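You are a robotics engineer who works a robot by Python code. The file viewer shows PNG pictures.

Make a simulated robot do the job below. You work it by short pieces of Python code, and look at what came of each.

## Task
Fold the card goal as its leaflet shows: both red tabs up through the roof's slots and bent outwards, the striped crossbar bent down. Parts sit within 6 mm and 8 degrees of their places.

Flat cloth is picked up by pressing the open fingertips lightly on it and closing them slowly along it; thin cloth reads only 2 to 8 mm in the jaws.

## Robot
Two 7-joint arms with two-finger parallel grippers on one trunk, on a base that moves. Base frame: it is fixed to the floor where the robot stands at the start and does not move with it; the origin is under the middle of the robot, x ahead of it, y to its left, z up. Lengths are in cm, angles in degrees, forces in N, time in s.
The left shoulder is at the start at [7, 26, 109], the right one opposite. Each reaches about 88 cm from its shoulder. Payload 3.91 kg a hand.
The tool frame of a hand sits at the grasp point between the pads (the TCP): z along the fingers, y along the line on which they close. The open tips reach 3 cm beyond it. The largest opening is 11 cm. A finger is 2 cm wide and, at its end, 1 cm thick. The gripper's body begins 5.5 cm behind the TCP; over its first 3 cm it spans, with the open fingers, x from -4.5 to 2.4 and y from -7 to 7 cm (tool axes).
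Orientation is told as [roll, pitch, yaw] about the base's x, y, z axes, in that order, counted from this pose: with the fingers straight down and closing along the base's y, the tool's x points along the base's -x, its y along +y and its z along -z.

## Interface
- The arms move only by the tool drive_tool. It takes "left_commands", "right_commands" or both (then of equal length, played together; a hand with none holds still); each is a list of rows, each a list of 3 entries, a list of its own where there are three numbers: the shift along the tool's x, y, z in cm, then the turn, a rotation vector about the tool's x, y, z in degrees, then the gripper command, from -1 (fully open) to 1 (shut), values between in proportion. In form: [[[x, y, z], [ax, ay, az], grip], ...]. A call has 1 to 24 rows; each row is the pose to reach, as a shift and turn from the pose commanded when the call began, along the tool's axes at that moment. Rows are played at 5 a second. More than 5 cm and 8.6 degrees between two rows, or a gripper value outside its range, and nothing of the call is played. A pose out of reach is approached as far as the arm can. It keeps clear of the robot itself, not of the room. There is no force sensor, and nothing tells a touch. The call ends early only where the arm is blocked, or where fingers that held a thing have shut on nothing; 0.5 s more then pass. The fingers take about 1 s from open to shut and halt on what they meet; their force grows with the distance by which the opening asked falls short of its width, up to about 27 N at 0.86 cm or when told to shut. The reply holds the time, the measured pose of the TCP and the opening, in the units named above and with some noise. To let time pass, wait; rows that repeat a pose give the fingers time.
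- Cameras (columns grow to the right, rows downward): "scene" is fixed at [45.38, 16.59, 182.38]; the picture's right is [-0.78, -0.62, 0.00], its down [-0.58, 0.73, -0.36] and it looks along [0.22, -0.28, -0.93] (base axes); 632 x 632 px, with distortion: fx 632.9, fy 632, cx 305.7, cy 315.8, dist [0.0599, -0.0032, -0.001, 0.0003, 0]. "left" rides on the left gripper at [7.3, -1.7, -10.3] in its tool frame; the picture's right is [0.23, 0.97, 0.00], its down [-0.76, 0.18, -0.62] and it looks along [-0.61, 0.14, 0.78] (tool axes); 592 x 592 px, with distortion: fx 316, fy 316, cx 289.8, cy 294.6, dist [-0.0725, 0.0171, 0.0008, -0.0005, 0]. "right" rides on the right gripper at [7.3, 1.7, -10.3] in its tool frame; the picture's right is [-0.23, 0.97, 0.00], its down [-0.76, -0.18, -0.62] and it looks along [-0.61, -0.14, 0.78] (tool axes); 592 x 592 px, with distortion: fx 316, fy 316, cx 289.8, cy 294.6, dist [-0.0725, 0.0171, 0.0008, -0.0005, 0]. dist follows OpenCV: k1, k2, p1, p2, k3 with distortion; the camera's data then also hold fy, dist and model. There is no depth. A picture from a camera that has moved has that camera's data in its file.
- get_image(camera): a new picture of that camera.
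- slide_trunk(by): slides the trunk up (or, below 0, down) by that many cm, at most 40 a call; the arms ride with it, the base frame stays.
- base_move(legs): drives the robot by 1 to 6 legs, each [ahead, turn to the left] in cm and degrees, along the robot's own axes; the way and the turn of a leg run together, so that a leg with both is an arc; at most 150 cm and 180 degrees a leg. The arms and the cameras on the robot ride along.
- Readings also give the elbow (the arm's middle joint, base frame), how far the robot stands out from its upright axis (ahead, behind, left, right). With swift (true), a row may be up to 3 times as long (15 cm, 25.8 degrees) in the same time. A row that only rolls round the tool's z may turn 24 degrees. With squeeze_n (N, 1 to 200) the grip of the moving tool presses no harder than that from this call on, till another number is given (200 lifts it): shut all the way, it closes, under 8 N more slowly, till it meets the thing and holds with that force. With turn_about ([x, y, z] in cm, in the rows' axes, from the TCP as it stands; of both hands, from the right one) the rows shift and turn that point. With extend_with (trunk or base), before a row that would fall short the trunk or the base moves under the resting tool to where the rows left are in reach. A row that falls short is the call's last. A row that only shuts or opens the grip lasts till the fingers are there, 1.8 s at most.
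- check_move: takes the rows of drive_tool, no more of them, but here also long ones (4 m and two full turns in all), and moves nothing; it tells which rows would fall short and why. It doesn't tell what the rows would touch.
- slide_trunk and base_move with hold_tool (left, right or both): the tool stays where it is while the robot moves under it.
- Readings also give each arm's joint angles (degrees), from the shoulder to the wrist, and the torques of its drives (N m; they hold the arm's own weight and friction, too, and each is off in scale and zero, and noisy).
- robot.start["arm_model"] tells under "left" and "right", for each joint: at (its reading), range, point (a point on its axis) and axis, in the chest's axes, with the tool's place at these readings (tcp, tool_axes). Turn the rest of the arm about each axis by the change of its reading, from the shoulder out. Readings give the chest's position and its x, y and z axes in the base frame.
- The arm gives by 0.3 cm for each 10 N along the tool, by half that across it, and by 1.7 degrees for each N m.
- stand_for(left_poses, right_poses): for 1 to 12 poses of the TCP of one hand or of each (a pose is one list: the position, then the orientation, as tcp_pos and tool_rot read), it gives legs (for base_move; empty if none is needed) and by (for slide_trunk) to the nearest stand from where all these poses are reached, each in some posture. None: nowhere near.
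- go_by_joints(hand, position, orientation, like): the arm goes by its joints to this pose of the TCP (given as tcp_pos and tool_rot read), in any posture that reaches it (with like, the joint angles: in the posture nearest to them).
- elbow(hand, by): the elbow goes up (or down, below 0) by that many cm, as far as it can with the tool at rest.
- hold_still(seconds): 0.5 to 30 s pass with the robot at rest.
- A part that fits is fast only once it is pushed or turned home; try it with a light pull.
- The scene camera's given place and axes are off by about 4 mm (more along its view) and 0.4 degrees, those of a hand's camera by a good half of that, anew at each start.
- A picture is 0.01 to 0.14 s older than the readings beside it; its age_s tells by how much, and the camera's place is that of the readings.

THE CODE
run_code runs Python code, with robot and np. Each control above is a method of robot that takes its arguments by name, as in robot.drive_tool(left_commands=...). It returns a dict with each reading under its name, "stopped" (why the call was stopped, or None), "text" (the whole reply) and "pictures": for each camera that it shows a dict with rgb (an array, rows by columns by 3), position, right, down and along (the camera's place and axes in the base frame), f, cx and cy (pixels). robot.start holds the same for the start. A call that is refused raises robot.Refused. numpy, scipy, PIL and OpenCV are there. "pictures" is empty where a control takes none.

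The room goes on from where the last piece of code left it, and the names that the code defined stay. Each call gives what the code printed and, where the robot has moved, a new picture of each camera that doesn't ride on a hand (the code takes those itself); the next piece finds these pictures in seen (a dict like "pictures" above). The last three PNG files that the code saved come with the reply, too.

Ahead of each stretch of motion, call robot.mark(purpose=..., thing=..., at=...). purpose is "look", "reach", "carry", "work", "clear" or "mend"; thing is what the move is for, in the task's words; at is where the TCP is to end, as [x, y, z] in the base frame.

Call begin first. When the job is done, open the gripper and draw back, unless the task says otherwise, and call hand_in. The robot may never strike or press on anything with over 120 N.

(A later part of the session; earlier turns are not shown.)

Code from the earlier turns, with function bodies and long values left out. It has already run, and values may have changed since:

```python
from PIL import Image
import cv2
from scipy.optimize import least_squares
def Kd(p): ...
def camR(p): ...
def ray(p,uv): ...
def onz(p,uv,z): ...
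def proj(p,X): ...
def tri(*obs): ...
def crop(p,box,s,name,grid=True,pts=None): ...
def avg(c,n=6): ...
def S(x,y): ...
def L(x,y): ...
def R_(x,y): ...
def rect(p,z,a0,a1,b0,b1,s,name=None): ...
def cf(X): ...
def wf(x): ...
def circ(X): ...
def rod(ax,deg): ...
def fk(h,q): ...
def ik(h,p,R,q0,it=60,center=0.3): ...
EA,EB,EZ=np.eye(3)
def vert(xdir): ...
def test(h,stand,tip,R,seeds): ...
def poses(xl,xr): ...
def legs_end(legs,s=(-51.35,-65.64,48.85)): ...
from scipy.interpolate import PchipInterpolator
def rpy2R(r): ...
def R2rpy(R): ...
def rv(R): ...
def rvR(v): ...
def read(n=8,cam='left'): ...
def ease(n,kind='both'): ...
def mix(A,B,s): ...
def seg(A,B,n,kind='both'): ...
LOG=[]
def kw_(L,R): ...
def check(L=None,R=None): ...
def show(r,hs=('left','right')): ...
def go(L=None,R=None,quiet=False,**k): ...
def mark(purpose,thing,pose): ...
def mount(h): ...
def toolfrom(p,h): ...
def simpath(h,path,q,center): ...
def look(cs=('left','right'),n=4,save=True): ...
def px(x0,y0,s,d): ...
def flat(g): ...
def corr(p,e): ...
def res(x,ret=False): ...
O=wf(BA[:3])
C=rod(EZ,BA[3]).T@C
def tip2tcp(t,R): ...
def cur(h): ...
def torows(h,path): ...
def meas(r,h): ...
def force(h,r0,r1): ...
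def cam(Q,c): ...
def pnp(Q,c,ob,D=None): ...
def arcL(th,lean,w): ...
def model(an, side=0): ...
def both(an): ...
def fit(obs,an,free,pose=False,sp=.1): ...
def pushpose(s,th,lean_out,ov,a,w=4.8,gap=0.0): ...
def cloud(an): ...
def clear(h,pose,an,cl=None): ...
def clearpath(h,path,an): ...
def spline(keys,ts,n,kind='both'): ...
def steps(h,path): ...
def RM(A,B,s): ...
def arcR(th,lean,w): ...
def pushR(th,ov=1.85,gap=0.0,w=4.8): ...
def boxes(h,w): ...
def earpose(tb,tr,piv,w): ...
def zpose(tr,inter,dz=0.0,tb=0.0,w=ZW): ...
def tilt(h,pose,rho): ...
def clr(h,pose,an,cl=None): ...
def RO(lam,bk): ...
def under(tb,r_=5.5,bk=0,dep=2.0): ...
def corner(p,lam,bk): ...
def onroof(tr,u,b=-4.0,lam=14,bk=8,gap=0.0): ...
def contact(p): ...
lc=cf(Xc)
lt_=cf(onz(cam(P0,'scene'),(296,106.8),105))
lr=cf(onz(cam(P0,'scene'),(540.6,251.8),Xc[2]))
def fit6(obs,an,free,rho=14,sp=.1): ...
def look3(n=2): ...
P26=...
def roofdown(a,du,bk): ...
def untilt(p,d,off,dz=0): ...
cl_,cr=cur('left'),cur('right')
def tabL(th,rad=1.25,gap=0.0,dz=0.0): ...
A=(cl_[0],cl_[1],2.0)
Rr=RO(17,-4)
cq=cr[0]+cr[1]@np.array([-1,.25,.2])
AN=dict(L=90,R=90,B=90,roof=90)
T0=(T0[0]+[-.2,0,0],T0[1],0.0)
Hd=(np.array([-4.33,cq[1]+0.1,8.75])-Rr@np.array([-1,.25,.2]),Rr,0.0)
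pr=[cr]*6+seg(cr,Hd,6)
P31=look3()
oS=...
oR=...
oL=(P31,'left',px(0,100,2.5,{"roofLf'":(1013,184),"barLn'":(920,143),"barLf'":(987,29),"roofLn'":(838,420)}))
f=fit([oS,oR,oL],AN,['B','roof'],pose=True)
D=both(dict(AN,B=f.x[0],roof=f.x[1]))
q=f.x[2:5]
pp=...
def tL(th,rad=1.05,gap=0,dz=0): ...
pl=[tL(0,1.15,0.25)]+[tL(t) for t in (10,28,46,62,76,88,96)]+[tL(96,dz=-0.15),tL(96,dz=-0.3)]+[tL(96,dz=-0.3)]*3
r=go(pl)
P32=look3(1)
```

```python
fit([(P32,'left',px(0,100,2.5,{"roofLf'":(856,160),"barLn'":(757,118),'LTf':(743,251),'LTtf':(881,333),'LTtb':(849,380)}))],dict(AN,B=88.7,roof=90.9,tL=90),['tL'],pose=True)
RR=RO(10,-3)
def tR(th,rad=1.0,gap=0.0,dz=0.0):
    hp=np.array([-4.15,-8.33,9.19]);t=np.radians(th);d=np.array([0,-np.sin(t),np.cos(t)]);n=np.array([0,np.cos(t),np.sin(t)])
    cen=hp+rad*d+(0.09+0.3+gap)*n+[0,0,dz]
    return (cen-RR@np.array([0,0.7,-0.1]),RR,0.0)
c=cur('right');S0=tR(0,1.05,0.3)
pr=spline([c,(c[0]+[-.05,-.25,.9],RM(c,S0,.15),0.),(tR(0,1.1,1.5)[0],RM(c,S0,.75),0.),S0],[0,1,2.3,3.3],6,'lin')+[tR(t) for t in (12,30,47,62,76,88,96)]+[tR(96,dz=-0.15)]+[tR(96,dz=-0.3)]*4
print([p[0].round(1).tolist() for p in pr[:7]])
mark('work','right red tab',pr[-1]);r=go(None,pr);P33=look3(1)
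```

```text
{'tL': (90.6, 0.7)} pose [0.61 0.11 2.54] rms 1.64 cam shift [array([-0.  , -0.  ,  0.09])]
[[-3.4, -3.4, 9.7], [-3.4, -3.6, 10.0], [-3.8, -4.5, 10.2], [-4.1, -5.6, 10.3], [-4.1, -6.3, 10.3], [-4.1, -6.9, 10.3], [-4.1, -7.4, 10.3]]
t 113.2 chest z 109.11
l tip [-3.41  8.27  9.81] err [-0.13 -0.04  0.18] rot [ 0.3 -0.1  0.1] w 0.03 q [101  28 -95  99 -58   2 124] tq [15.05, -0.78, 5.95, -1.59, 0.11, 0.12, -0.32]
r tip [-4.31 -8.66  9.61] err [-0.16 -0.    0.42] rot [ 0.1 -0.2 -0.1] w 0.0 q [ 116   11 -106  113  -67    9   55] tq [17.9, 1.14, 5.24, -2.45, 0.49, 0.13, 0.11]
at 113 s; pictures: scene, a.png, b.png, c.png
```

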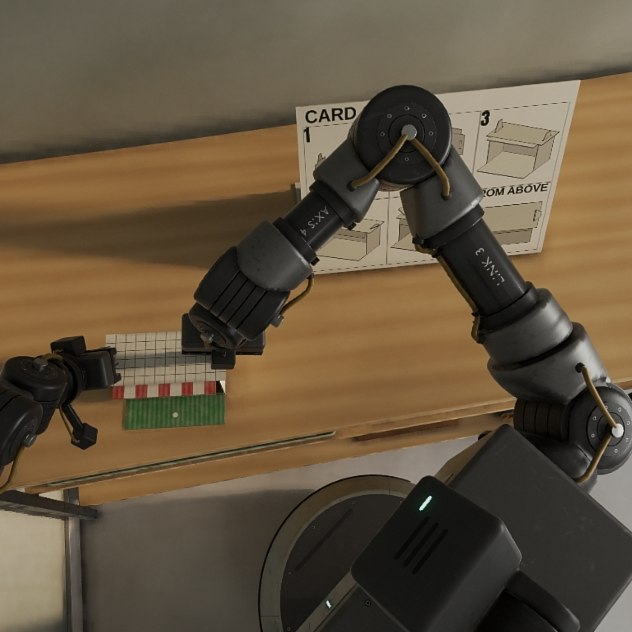

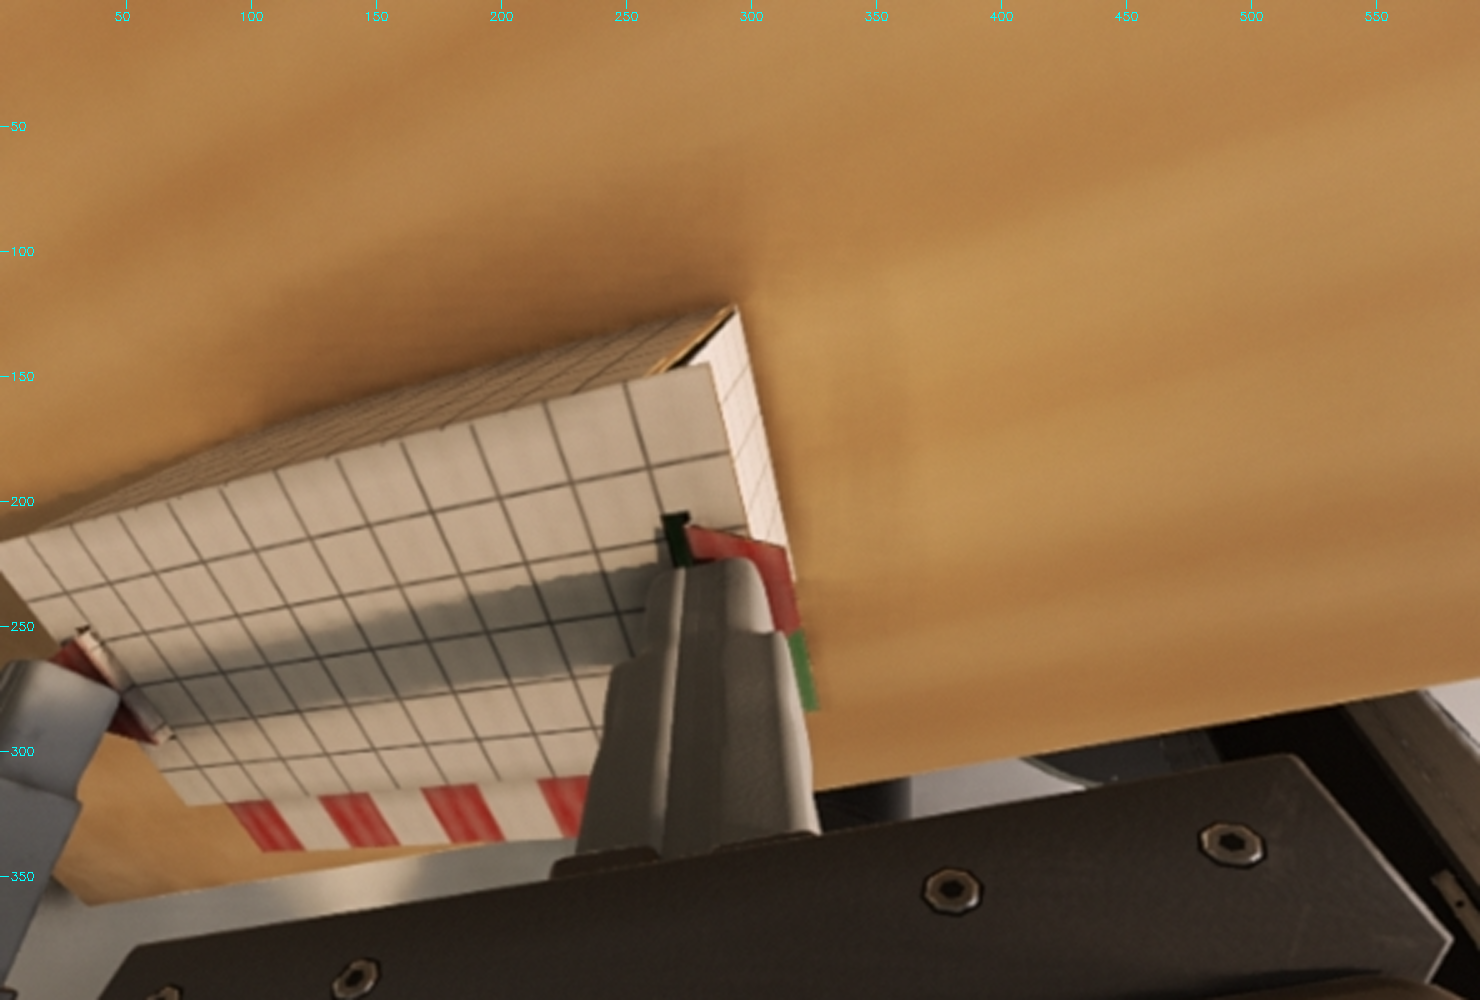

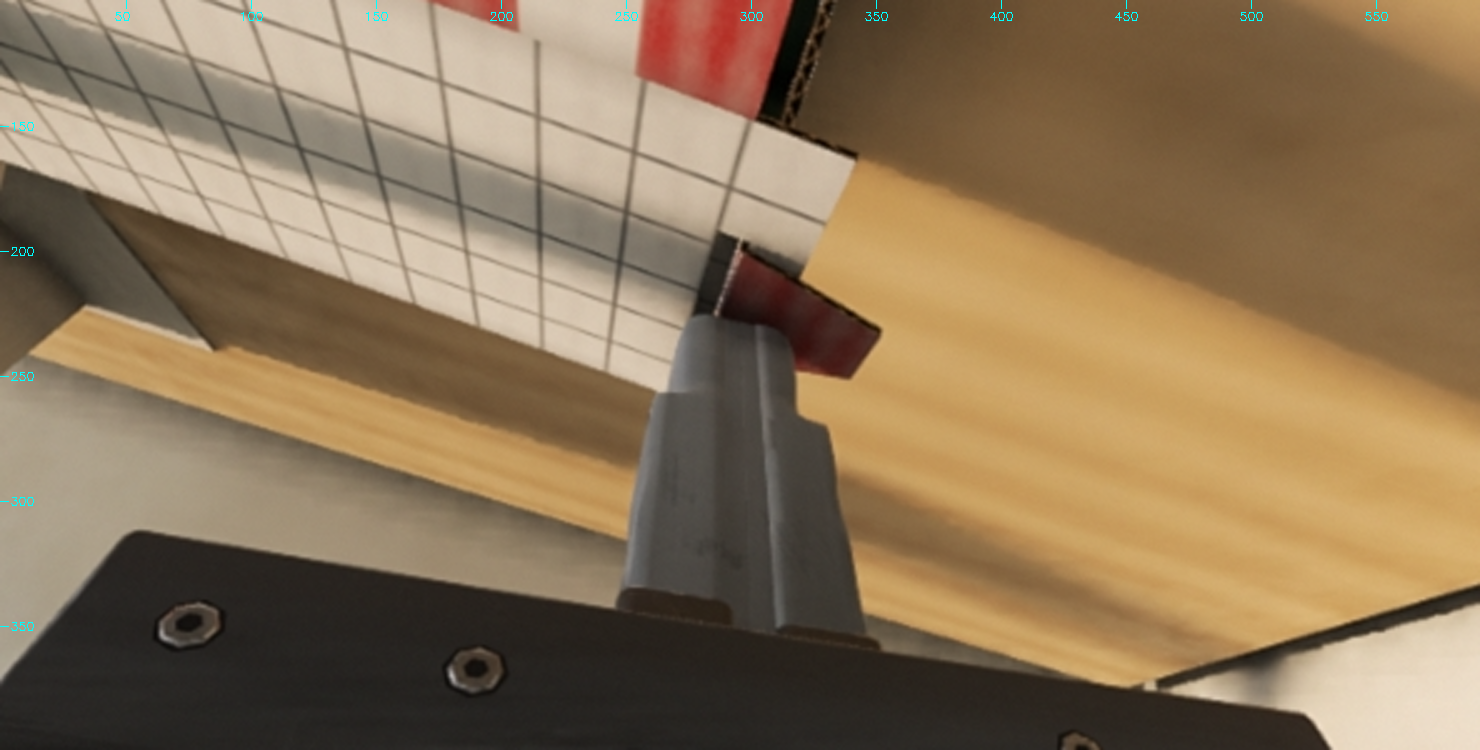

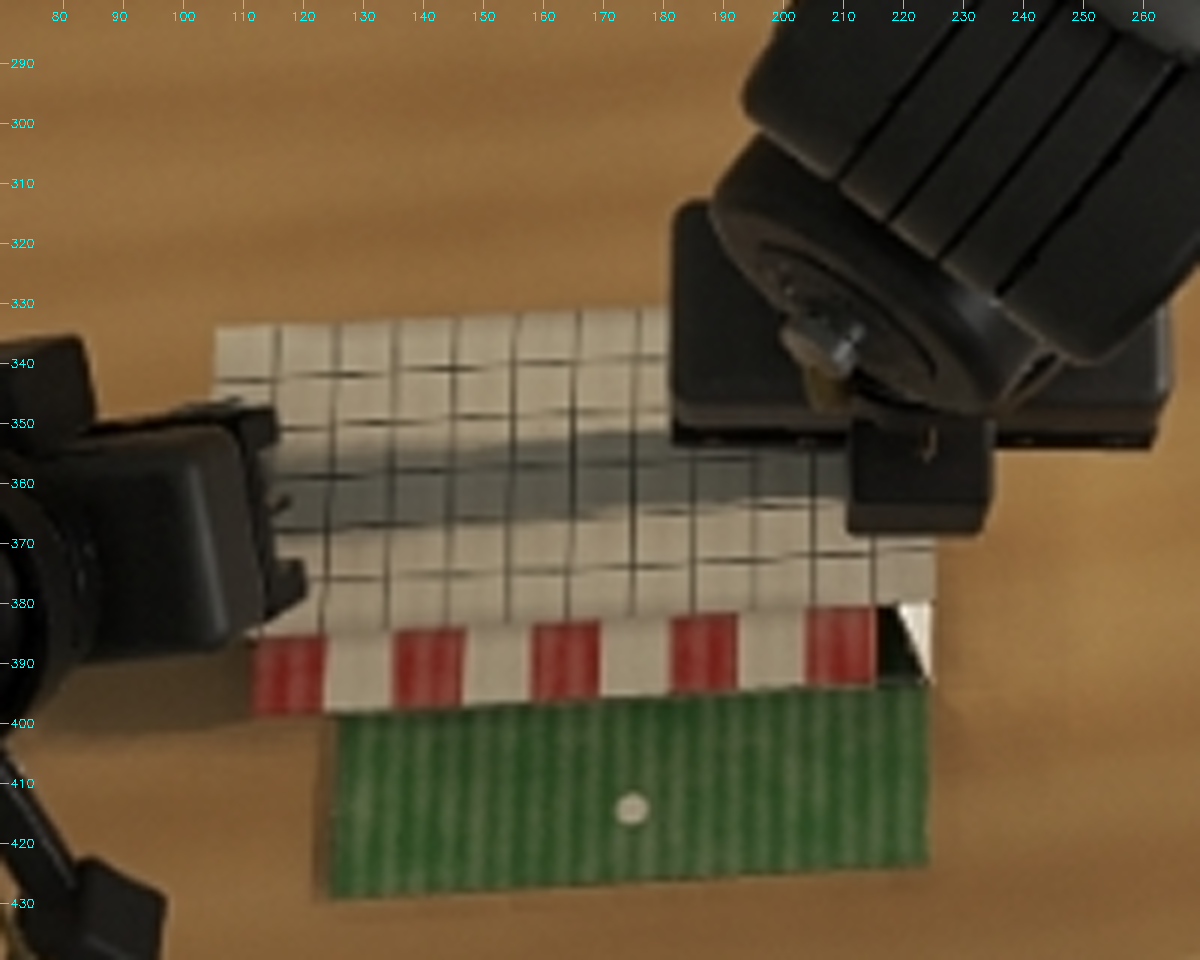

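```python
BH=np.array([-8.25+0.22,-3.5,8.87])
def barpose(th,lam,r_=1.35,up=0.0):
    R=rod(EB,-lam)@vert(180);t=np.radians(th);l=np.radians(lam)
    d=np.array([-np.cos(t),0,-np.sin(t)]);n=np.array([-np.sin(t),0,np.cos(t)])
    U=BH+0.09*n+(r_*d if th>=lam else 1.97*d+(1.97-r_)*np.array([np.cos(l),0,np.sin(l)]))+[0,0,up]
    return (U-R@np.array([-1,0,.2]),R,0.0)
c=cur('left');B0=barpose(0,28,up=0.9);print(B0[0])
pl=spline([c,(c[0]+[-.1,-.2,1.1],c[1],0.),((-5.2,5.2,11.6),RM(c,B0,.25),0.),(B0[0]+[.5,1.5,.8],RM(c,B0,.9),0.),B0],[0,.8,1.8,3.5,4.3],13,'lin')
txt=robot.check_move(**kw_(pl+[barpose(t,l) for t,l in [(30,28),(70,36),(110,50),(155,66)]],None)[0])['text'];print(txt)
clearpath('left',pl[3:],dict(AN,tL=50))
mark('reach','striped crossbar',pl[-1]);r=go(pl);P34=look3(2)
```

```text
[-10.429  -3.5     9.858]
every row is in reach
left [(1.01, 'tL', 'tip+'), (1.95, 'roof', 'tip+'), (1.98, 'roof', 'tip+'), (1.9, 'roof', 'tip+'), (1.74, 'bar', 'tip+'), (1.53, 'bar', 'tip+'), (1.35, 'bar', 'tip+'), (1.29, 'bar', 'tip+'), (1.13, 'bar', 'tip+'), (0.87, 'bar', 'tip+')]
t 116.2 chest z 109.06
l tip [-10.66  -3.37   9.69] err [-0.23  0.13 -0.17] rot [ 0.  -0.1  0.3] w 0.03 q [108  18 -96 127 -68 -13 158] tq [14.48, -0.55, 8.07, -1.02, 0.5, -0.16, -0.21]
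r tip [-4.31 -8.59  9.6 ] err [-0.17  0.07  0.41] rot [ 0.1 -0.2 -0.1] w 0.0 q [ 116   11 -106  113  -67   10   55] tq [17.28, 2.29, 4.78, -2.68, 0.34, -0.07, 0.12]
at 116 s; pictures: scene, a.png, b.png, c.png
```

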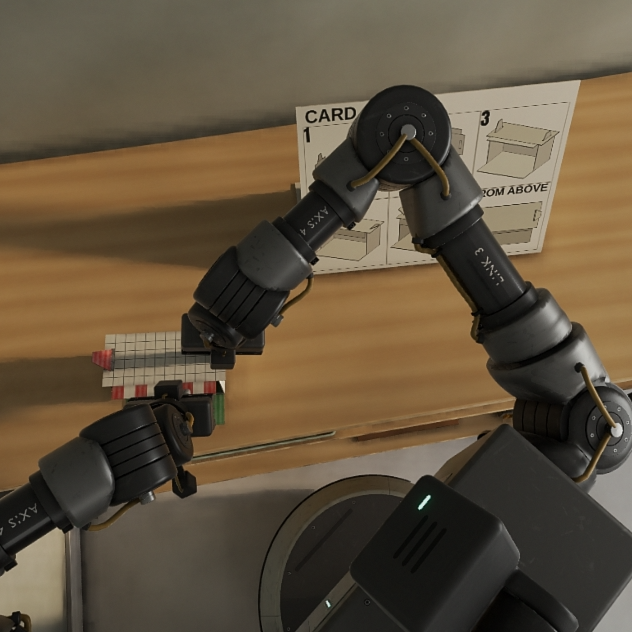

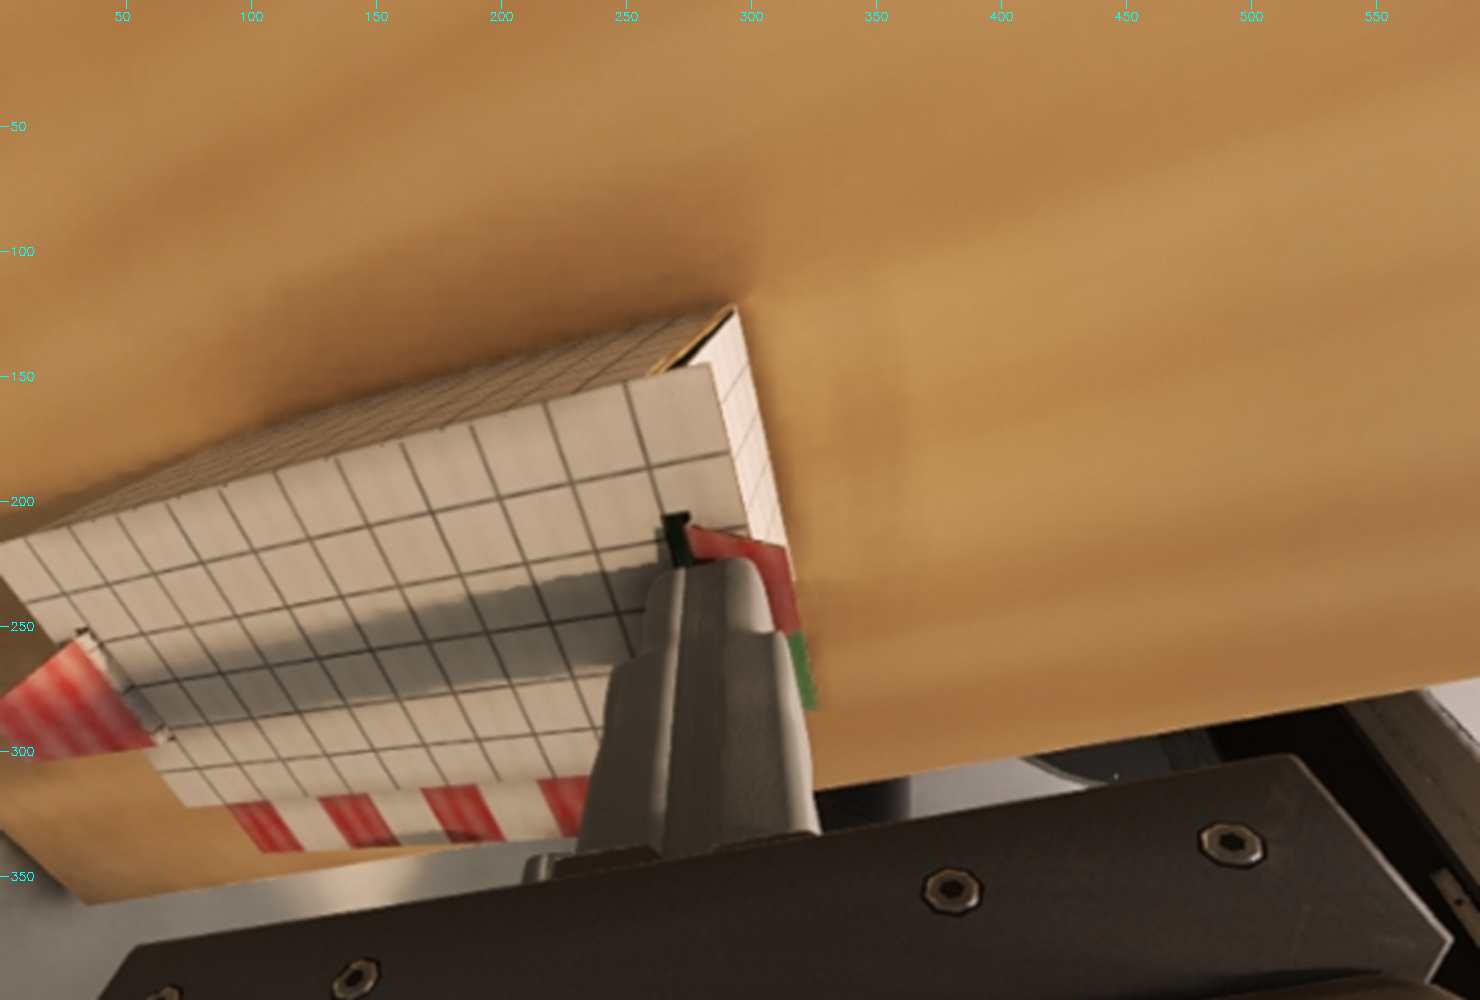

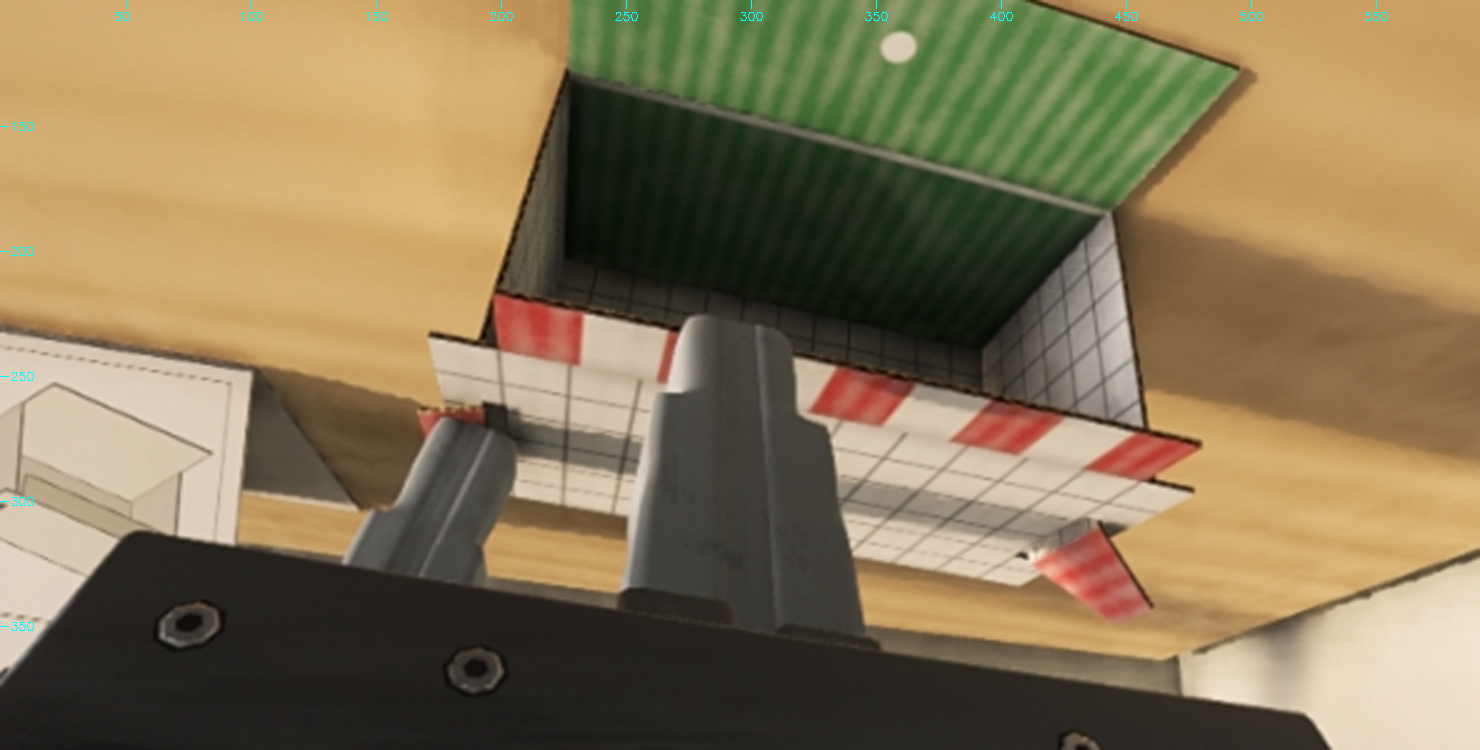

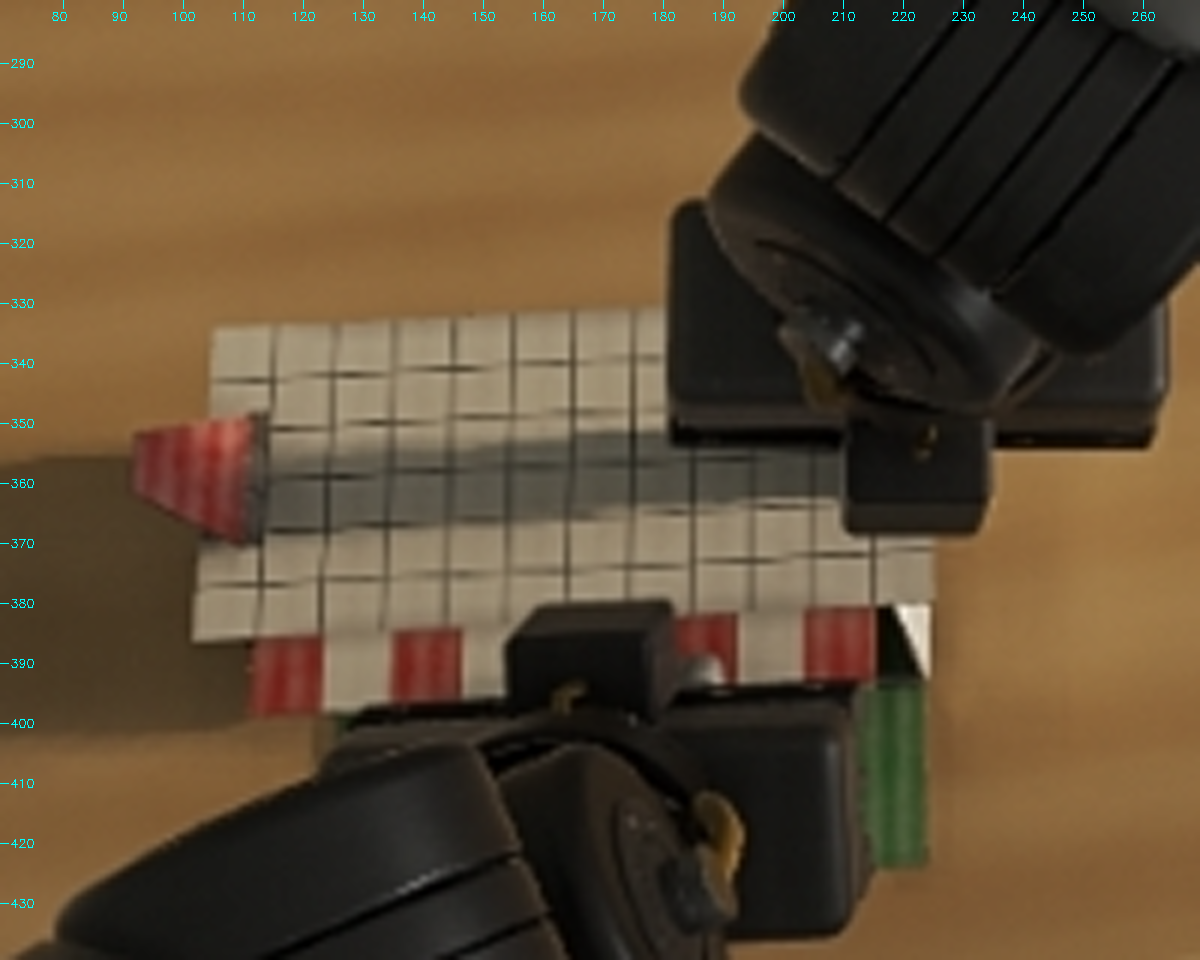

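```python
oL=(P34,'left',px(0,100,2.5,{'dot':(898,47),'FL':(1239,69),'lineL':(1113,211),'lineR':(570,72),"roofRf'":(428,337),"roofLf'":(1192,493),"roofLn'":(1022,586),"barRf'":(494,295),"barLf'":(1201,447),"barLn'":(1148,483),"barRn'":(497,348),'LTf':(1096,527),'LTb':(1030,559),'LTtf':(1152,610),'LTtb':(1115,621)}))
oS=(P34,'scene',px(70,280,6,{"roofLn'":(214,329),"roofLf'":(193,640),"barLf'":(250,718),"barRf'":(875,682),'FR':(928,866),'LTtf':(131,492),'LTtb':(135,434),'LTf':(241,542),'LTb':(250,418)}))
f=fit([oL,oS],dict(AN,tL=60),['B','roof','tL'],pose=True);fit([oL],dict(AN,tL=60),['B','roof','tL'],pose=True)
D=model(dict(AN,B=f.x[0],roof=f.x[1]),.5);print((D['barRn']*.73+D['barLn']*.27)+[f.x[3],f.x[4],0])
# leaflet panel 4 from the left camera's close view
eu=(lr-lc)/np.linalg.norm(lr-lc);ev=lt_-lc;ev-=eu*(ev@eu);ev/=np.linalg.norm(ev)
U,Vv=np.meshgrid(np.arange(0,15,.01),np.arange(13,0,-.01));X=lc+U.reshape(-1,1)*eu+Vv.reshape(-1,1)*ev
uv=proj(cam(P26,'left'),O+X@C).reshape(U.shape+(2,)).astype(np.float32)
Image.fromarray(cv2.remap(P26['left']['rgb'],uv[...,0],uv[...,1],cv2.INTER_LANCZOS4)[100:1250]).save('a.png')
```

```text
{'B': (88.1, 0.2), 'roof': (91.8, 0.3), 'tL': (53.8, 0.7)} pose [-0.07 -0.09  0.66] rms 1.31 cam shift [array([-0.1 , -0.01,  0.02]), array([ 0.,  0., -0.])]
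{'B': (88.0, 0.2), 'roof': (91.8, 0.3), 'tL': (53.5, 0.7)} pose [ 0.03 -0.06  0.8 ] rms 1.49 cam shift [array([-0.  ,  0.  ,  0.03])]
[-8.124 -3.606  8.82 ]
at 116 s; pictures: a.png
```

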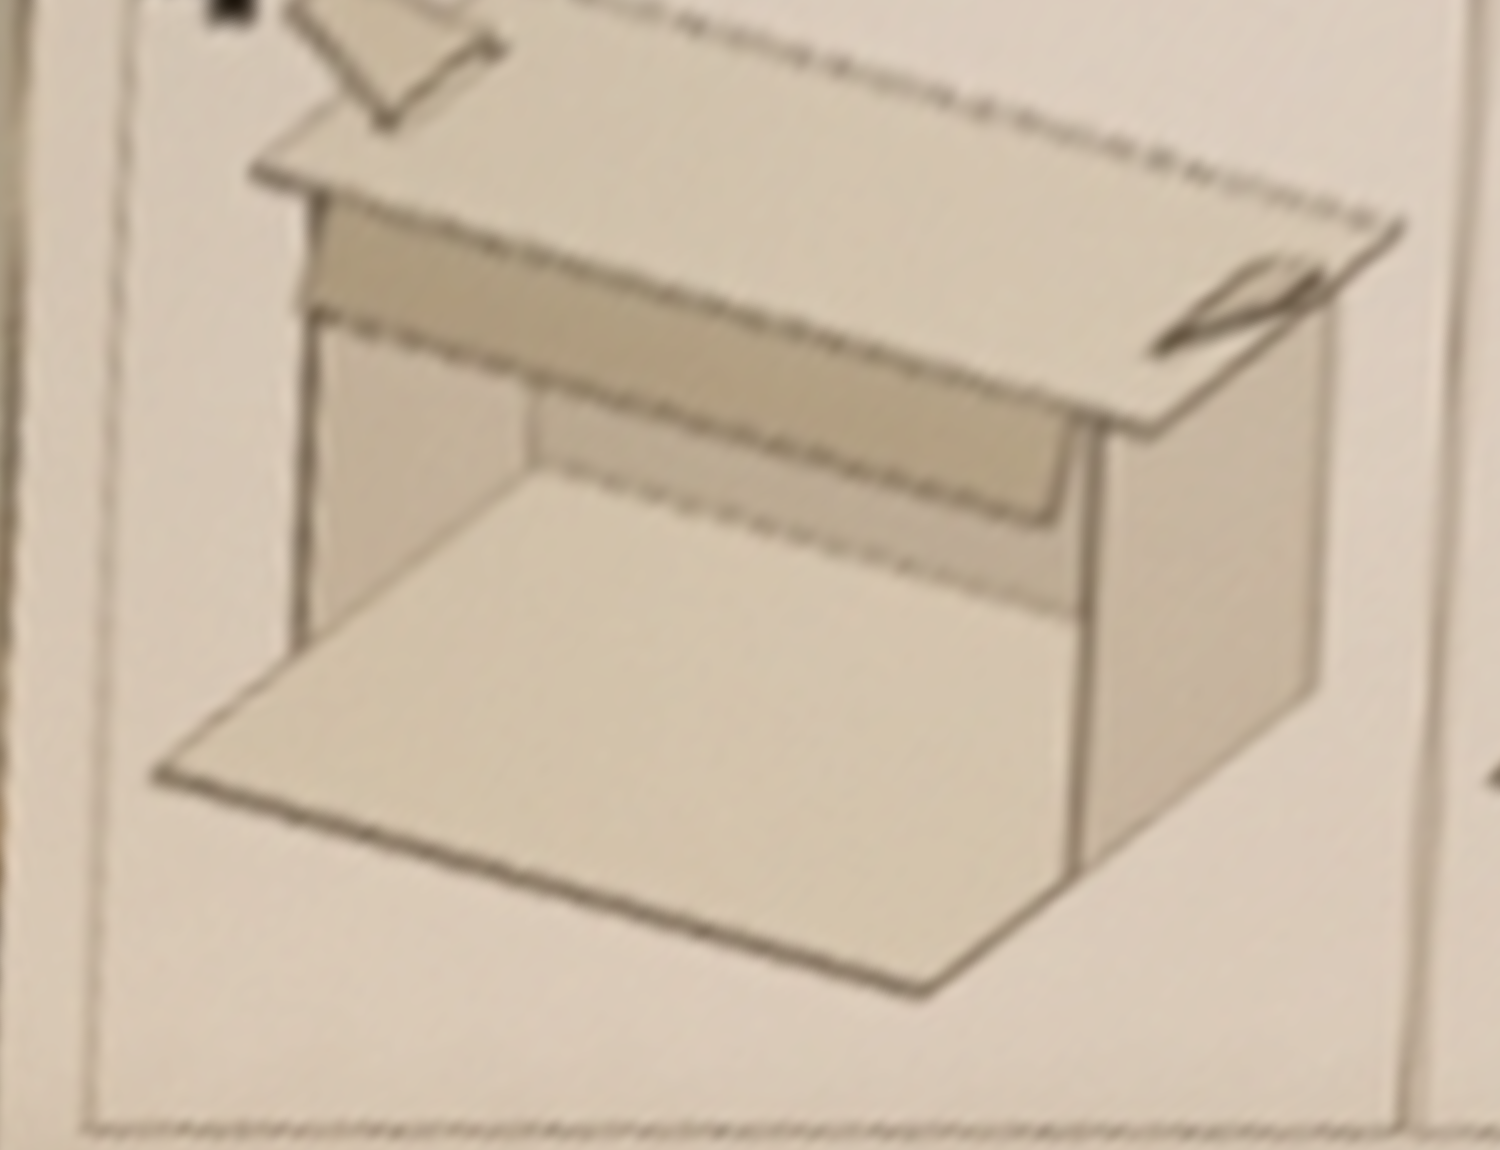

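```python
dr={'FL':(152,772),'FR':(925,990),'lineR':(1076,876),'lineL':(299,652),"BR'":(1315,690),'BL':(532,465),"roofLf'":(250,166),"roofRf'":(1152,430),"roofRn'":(1408,222),'LTtf':(290,8),'LTf':(388,122),'LTb':(483,38),"barRf'":(1050,524),"barLf'":(298,306),"barRn'":(1072,410),'RTtb':(1325,271),'RTtf':(1268,312),'RTf':(1165,340)}
def rs(x):
    D=both(dict(L=90,R=90,B=90,roof=90,tL=x[0],tR=x[1],bar=x[2]));X=np.array([np.r_[D[k],1] for k in dr]);Y=X@x[3:11].reshape(4,2)/(1+X[:,:3]@x[11:14])[:,None]
    return np.r_[(Y-np.array(list(dr.values()))).ravel()/4,x[11:14]/.003]
f2=least_squares(rs,np.r_[65,65,75,30,-24,-48,-14,2,-50,930,580,0,0,0],x_scale='jac');print(f2.x[:3],np.sqrt(np.diag(np.linalg.inv(f2.jac.T@f2.jac)))[:3],np.sqrt((f2.fun**2).mean()))
print([(l[0]['time']) for l in LOG[-5:]])
```

```text
[71.47  76.898 77.181] [2.041 2.137 3.129] 0.9757152056303612
[101.3, 106.8, 109.5, 113.2, 116.2]
at 116 s; pictures: none, as the robot has not moved
```

```python
BH=np.array([-7.82,-3.5,8.93])
lamf=PchipInterpolator([0,30,70,110,150],[28,29,37,51,64])
pl=[barpose(0,28,up=.35)]+[barpose(t,float(lamf(t))) for t in 150*ease(14)]
txt=robot.check_move(**kw_(pl,None)[0])['text'];print(txt,steps('left',pl))
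if txt.startswith('every'):
    mark('work','striped crossbar',pl[-1]);r=go(pl);P35=look(('left',),n=1,save=False)
    pl=[barpose(t,l) for t,l in [(140,61),(122,56),(102,50),(84,45),(68,42)]];e=pl[-1];pl+=[(e[0]+[-.7,0,.2],rod(EB,-39)@vert(180),0.),(e[0]+[-1.2,0,.6],rod(EB,-37)@vert(180),0.)]
    mark('clear','striped crossbar',pl[-1]);r=go(pl);P36=look3(2);crop(P35['left'],(0,100,592,400),2.5,'a.png')
```

```text
every row is in reach (np.float64(4.9), np.float64(0.6))
t 119.7 chest z 109.06
l tip [-7.54 -3.28  7.33] err [-0.22  0.22 -0.04] rot [-0.1 -0.   0.4] w 0.03 q [ 71  33 -84 136 -35 -61 107] tq [12.19, -1.27, 8.94, 2.77, 2.14, 0.74, -0.28]
r tip [-4.16 -8.67  9.35] err [-0.02 -0.01  0.15] rot [-0.3 -0.3 -0.1] w 0.0 q [ 116   11 -106  113  -67   10   55] tq [17.65, 0.75, 6.18, -2.82, 1.32, -0.24, 0.19]
t 121.4 chest z 109.09
l tip [-10.57  -3.6    7.72] err [-0.09 -0.1  -0.07] rot [-0.2 -0.   0.3] w 0.03 q [104  20 -99 133 -65 -28 158] tq [14.52, 0.34, 7.73, -1.23, 0.41, -0.16, -0.19]
r tip [-4.23 -8.58  9.48] err [-0.08  0.08  0.29] rot [-0.  -0.1 -0.1] w 0.0 q [ 116   11 -107  113  -66   10   55] tq [17.74, 2.15, 5.13, -2.96, 0.41, -0.06, 0.15]
at 121 s; pictures: scene, b.png, c.png, a.png
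```

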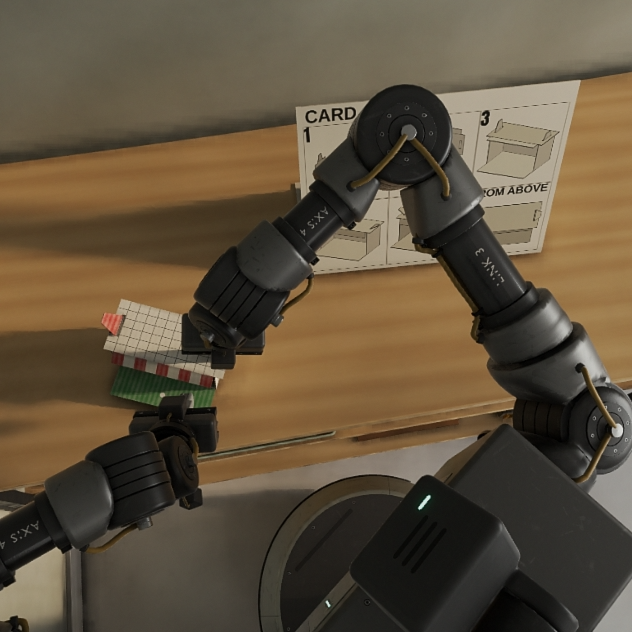

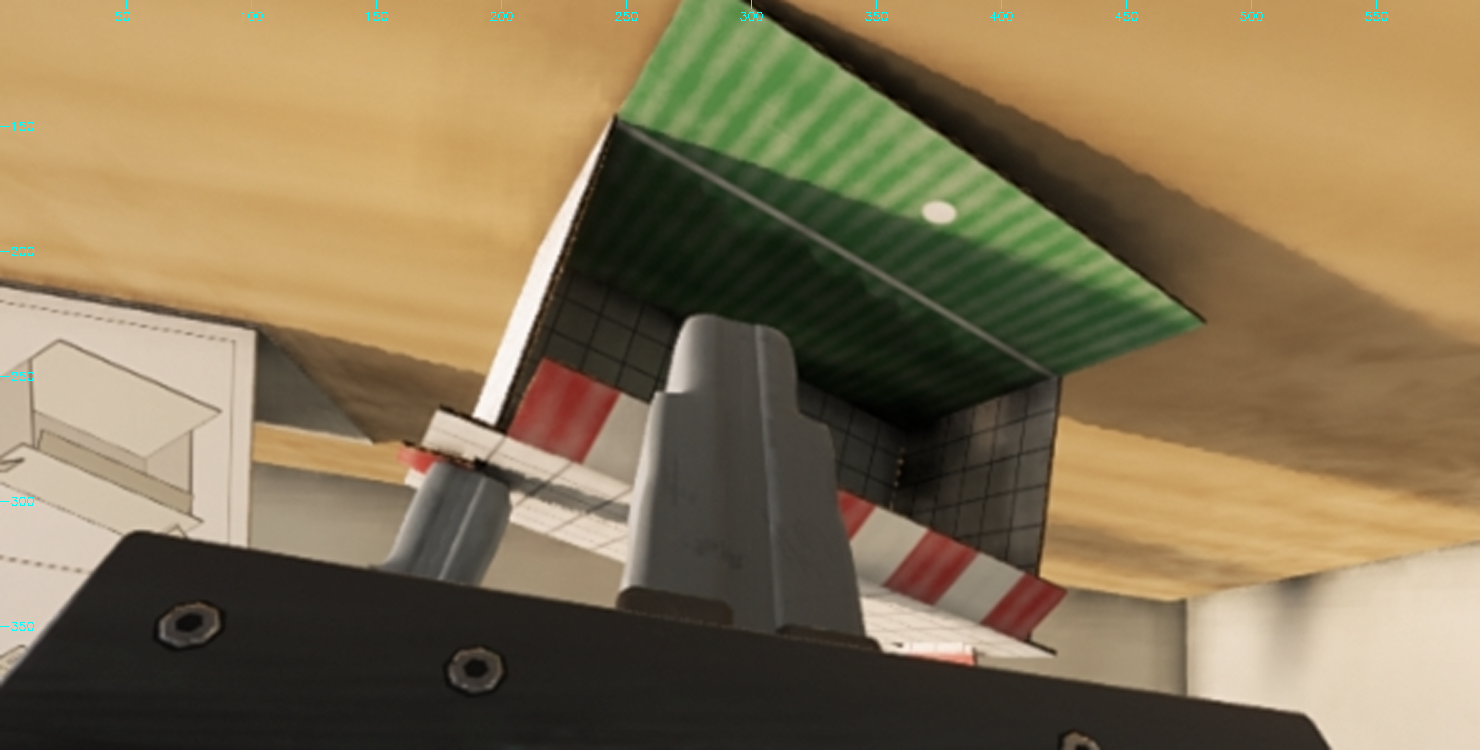

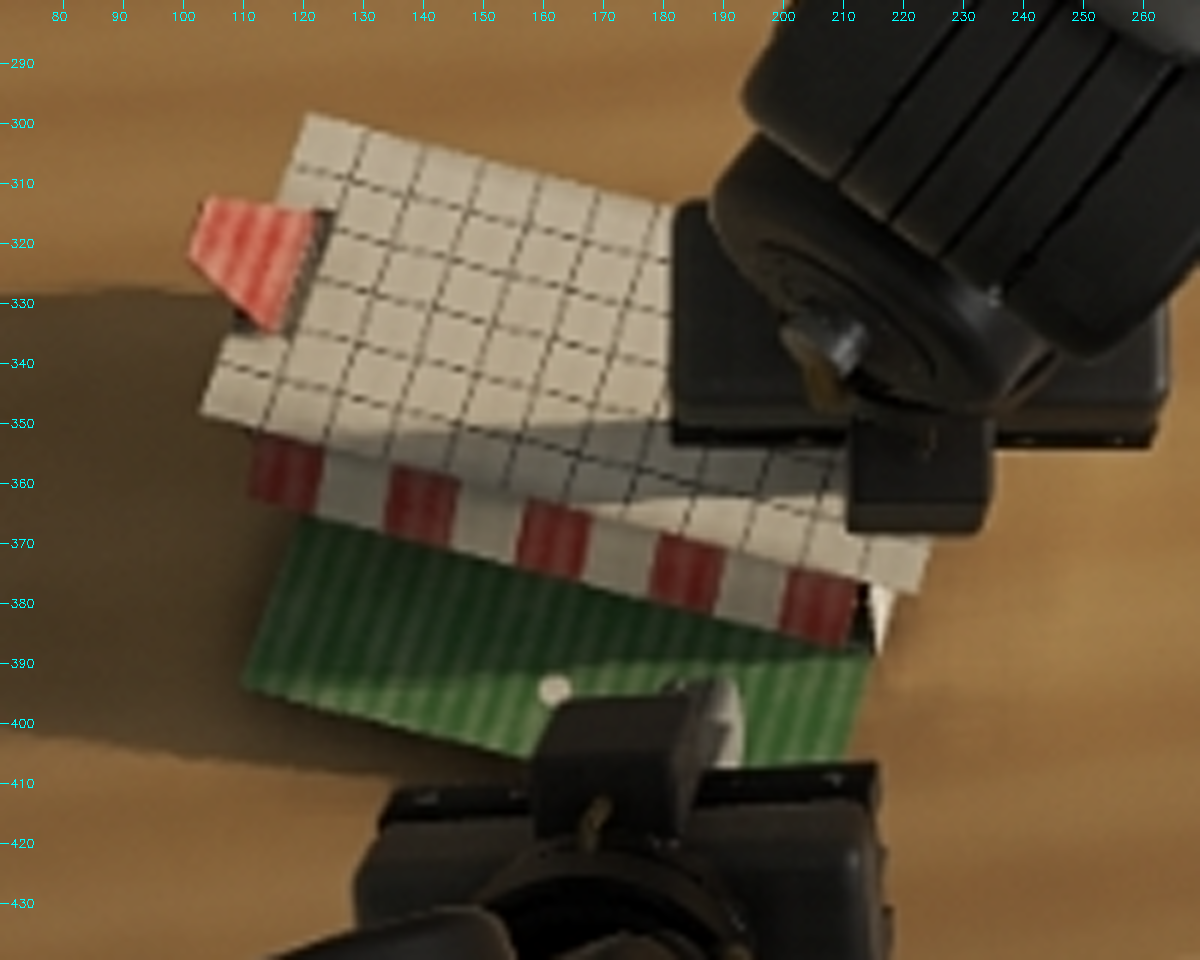

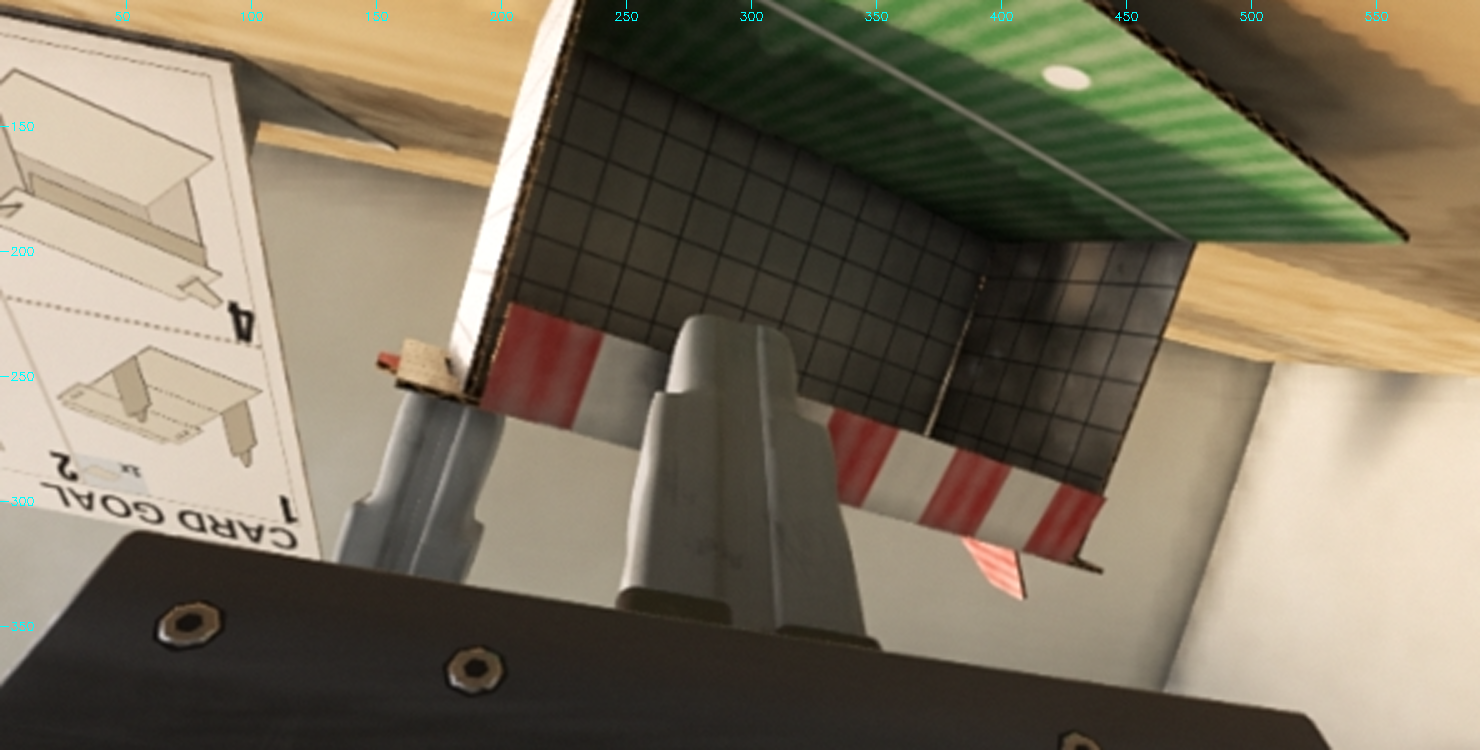

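```python
oL=(P36,'left',px(0,100,2.5,{'dot':(939,212),'FL':(1205,323),'lineL':(1059,377),'lineR':(618,119),"roofRf'":(438,410),"roofLf'":(1056,655),"barRf'":(543,358),"barLf'":(1067,590),"barLn'":(1028,642),"barRn'":(505,435)}))
oS=(P36,'scene',px(70,280,6,{"roofLn'":(310,112),"roofLf'":(200,414),"barLf'":(248,496),"barLn'":(255,428),"barRf'":(849,647),"barRn'":(857,580),"roofRf'":(917,594),'FL':(241,685),'dot':(554,689),'LTtf':(187,253),'LTtb':(207,197),'LTf':(271,337),'LTb':(316,212)}))
def fit6(obs,an,free,q0,sp=.1,level=False):
    n=len(free)
    def TT(q): return rod(EZ,q[5])@rod(EB,q[4])@rod(EA,q[3])
    def rs(x):
        D=both(dict(an,**dict(zip(free,x[:n]))));o=[];q=x[n:n+6];M=TT(q)
        for i,(Q,c,ob) in enumerate(obs):
            e=x[n+6+6*i:n+12+6*i]
            o+=[(proj(corr(cam(Q,c),e),[wf(M@D[k]+q[:3]) for k in ob])-np.array(list(ob.values()))).ravel()/(.6 if c!='scene' else .3),e[:3]/(sp if c!='scene' else .03),e[3:]/(.12 if c!='scene' else .01)]
        return np.concatenate(o+[(q-q0)/([10,10,.03,.05,.05,10] if level else 10)])
    f=least_squares(rs,np.r_[[an.get(k,0) for k in free],q0,np.zeros(6*len(obs))]);f=least_squares(rs,f.x,loss='soft_l1',f_scale=2)
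    s=np.sqrt(np.diag(np.linalg.inv(f.jac.T@f.jac)))
    print({k:(round(float(f.x[i]),1),round(float(s[i]),1)) for i,k in enumerate(free)},'pose',f.x[n:n+6].round(2),'rms',np.sqrt((f.fun**2).mean()).round(2),'cam shift',[(C@camR(o[0][o[1]]).T@f.x[n+6+6*i:n+9+6*i]).round(2) for i,o in enumerate(obs)])
    q=f.x[n:n+6];f.M=TT(q);f.t=q[:3];f.q=q;f.an=dict(an,**dict(zip(free,f.x[:n])));return f
f=fit6([oL,oS],dict(AN,tL=54,bar=35),['B','roof','tL','bar'],np.array([2,0,1,6,0,-14.]))
D=model(f.an,1)
for k in ['FL','FR','BL','BR']: print(k,f.M@D[k]+f.t)
print('finger in card',f.M.T@(meas(r,'right')[0]-f.t))
crop(P36['right'],(0,0,592,400),2.5,'a.png')
```

```text
{'B': (88.1, 0.3), 'roof': (91.9, 0.5), 'tL': (55.6, 2.2), 'bar': (46.0, 1.4)} pose [  2.65  -1.37   1.3    7.3   -0.23 -15.7 ] rms 1.22 cam shift [array([-0.11,  0.06,  0.05]), array([ 0.01, -0.01, -0.  ])]
FL [-7.634  9.742  2.109]
FR [-11.898  -5.454   0.088]
BL [4.785 6.25  2.161]
BR [ 0.521 -8.946  0.141]
finger in card [-4.631 -7.694  9.253]
at 121 s; pictures: a.png
```

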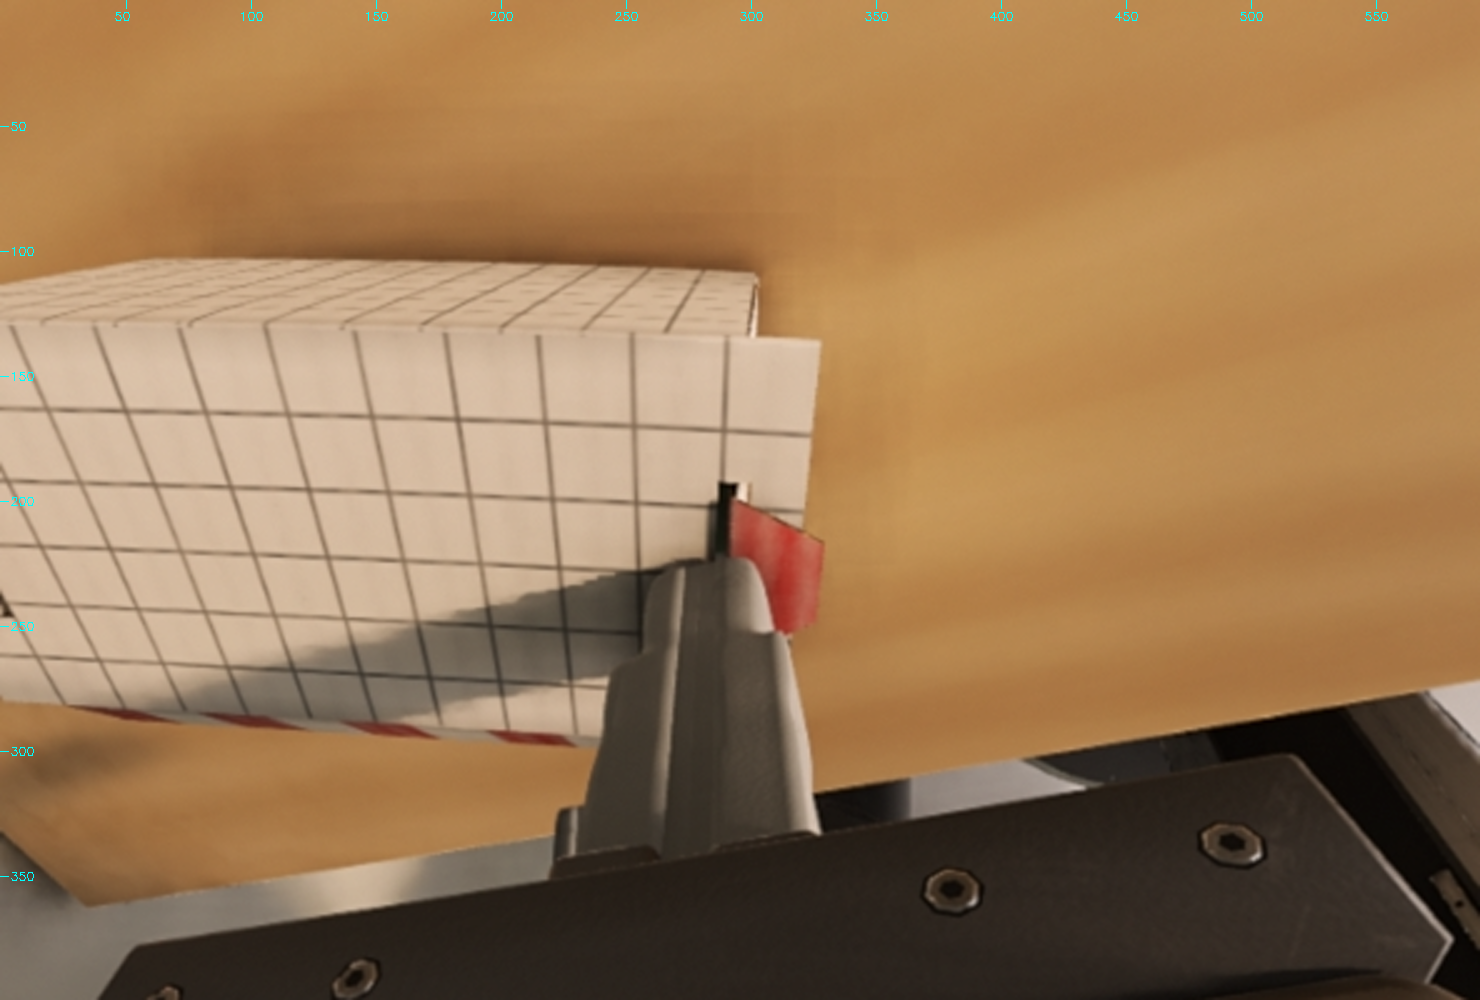

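```python
c=cur('right');ax=rod(EZ,f.q[5])@EA;pv=f.M@D['BR']+f.t;pv[2]=-0.1
pr=[(pv+rod(ax,-7.4*s)@(c[0]-pv)+[0,0,.12*s],rod(ax,-7.4*s)@c[1],0.) for s in ease(4)]
e=pr[-1];bb=rod(EZ,f.q[5])@EB
pr+=[(e[0]+[0,0,.3],e[1],0.),(e[0]+[0,0,.55]+.3*bb,e[1],0.),(e[0]+[0,0,.6]+1.0*bb,rod(EZ,-2)@e[1],0.),(e[0]+[0,0,.6]+2.0*bb,rod(EZ,-4)@e[1],0.)]
mark('mend','card goal',pr[-1]);r=go(None,pr,squeeze_n=200);P37=look3(2)
```

```text
t 123.4 chest z 109.03
l tip [-10.62  -3.49   7.67] err [-0.13  0.01 -0.12] rot [-0.2 -0.   0.3] w 0.03 q [104  20 -99 133 -65 -28 158] tq [14.75, -0.27, 7.84, -1.42, 0.7, -0.34, -0.37]
r tip [-3.15 -5.51 10.04] err [0.12 0.06 0.07] rot [-0.1  0.1 -0.2] w 0.0 q [ 116    5 -109   97  -69   21   49] tq [21.73, 3.86, 6.67, -3.15, 0.21, 0.04, 0.13]
at 123 s; pictures: scene, a.png, b.png, c.png
```

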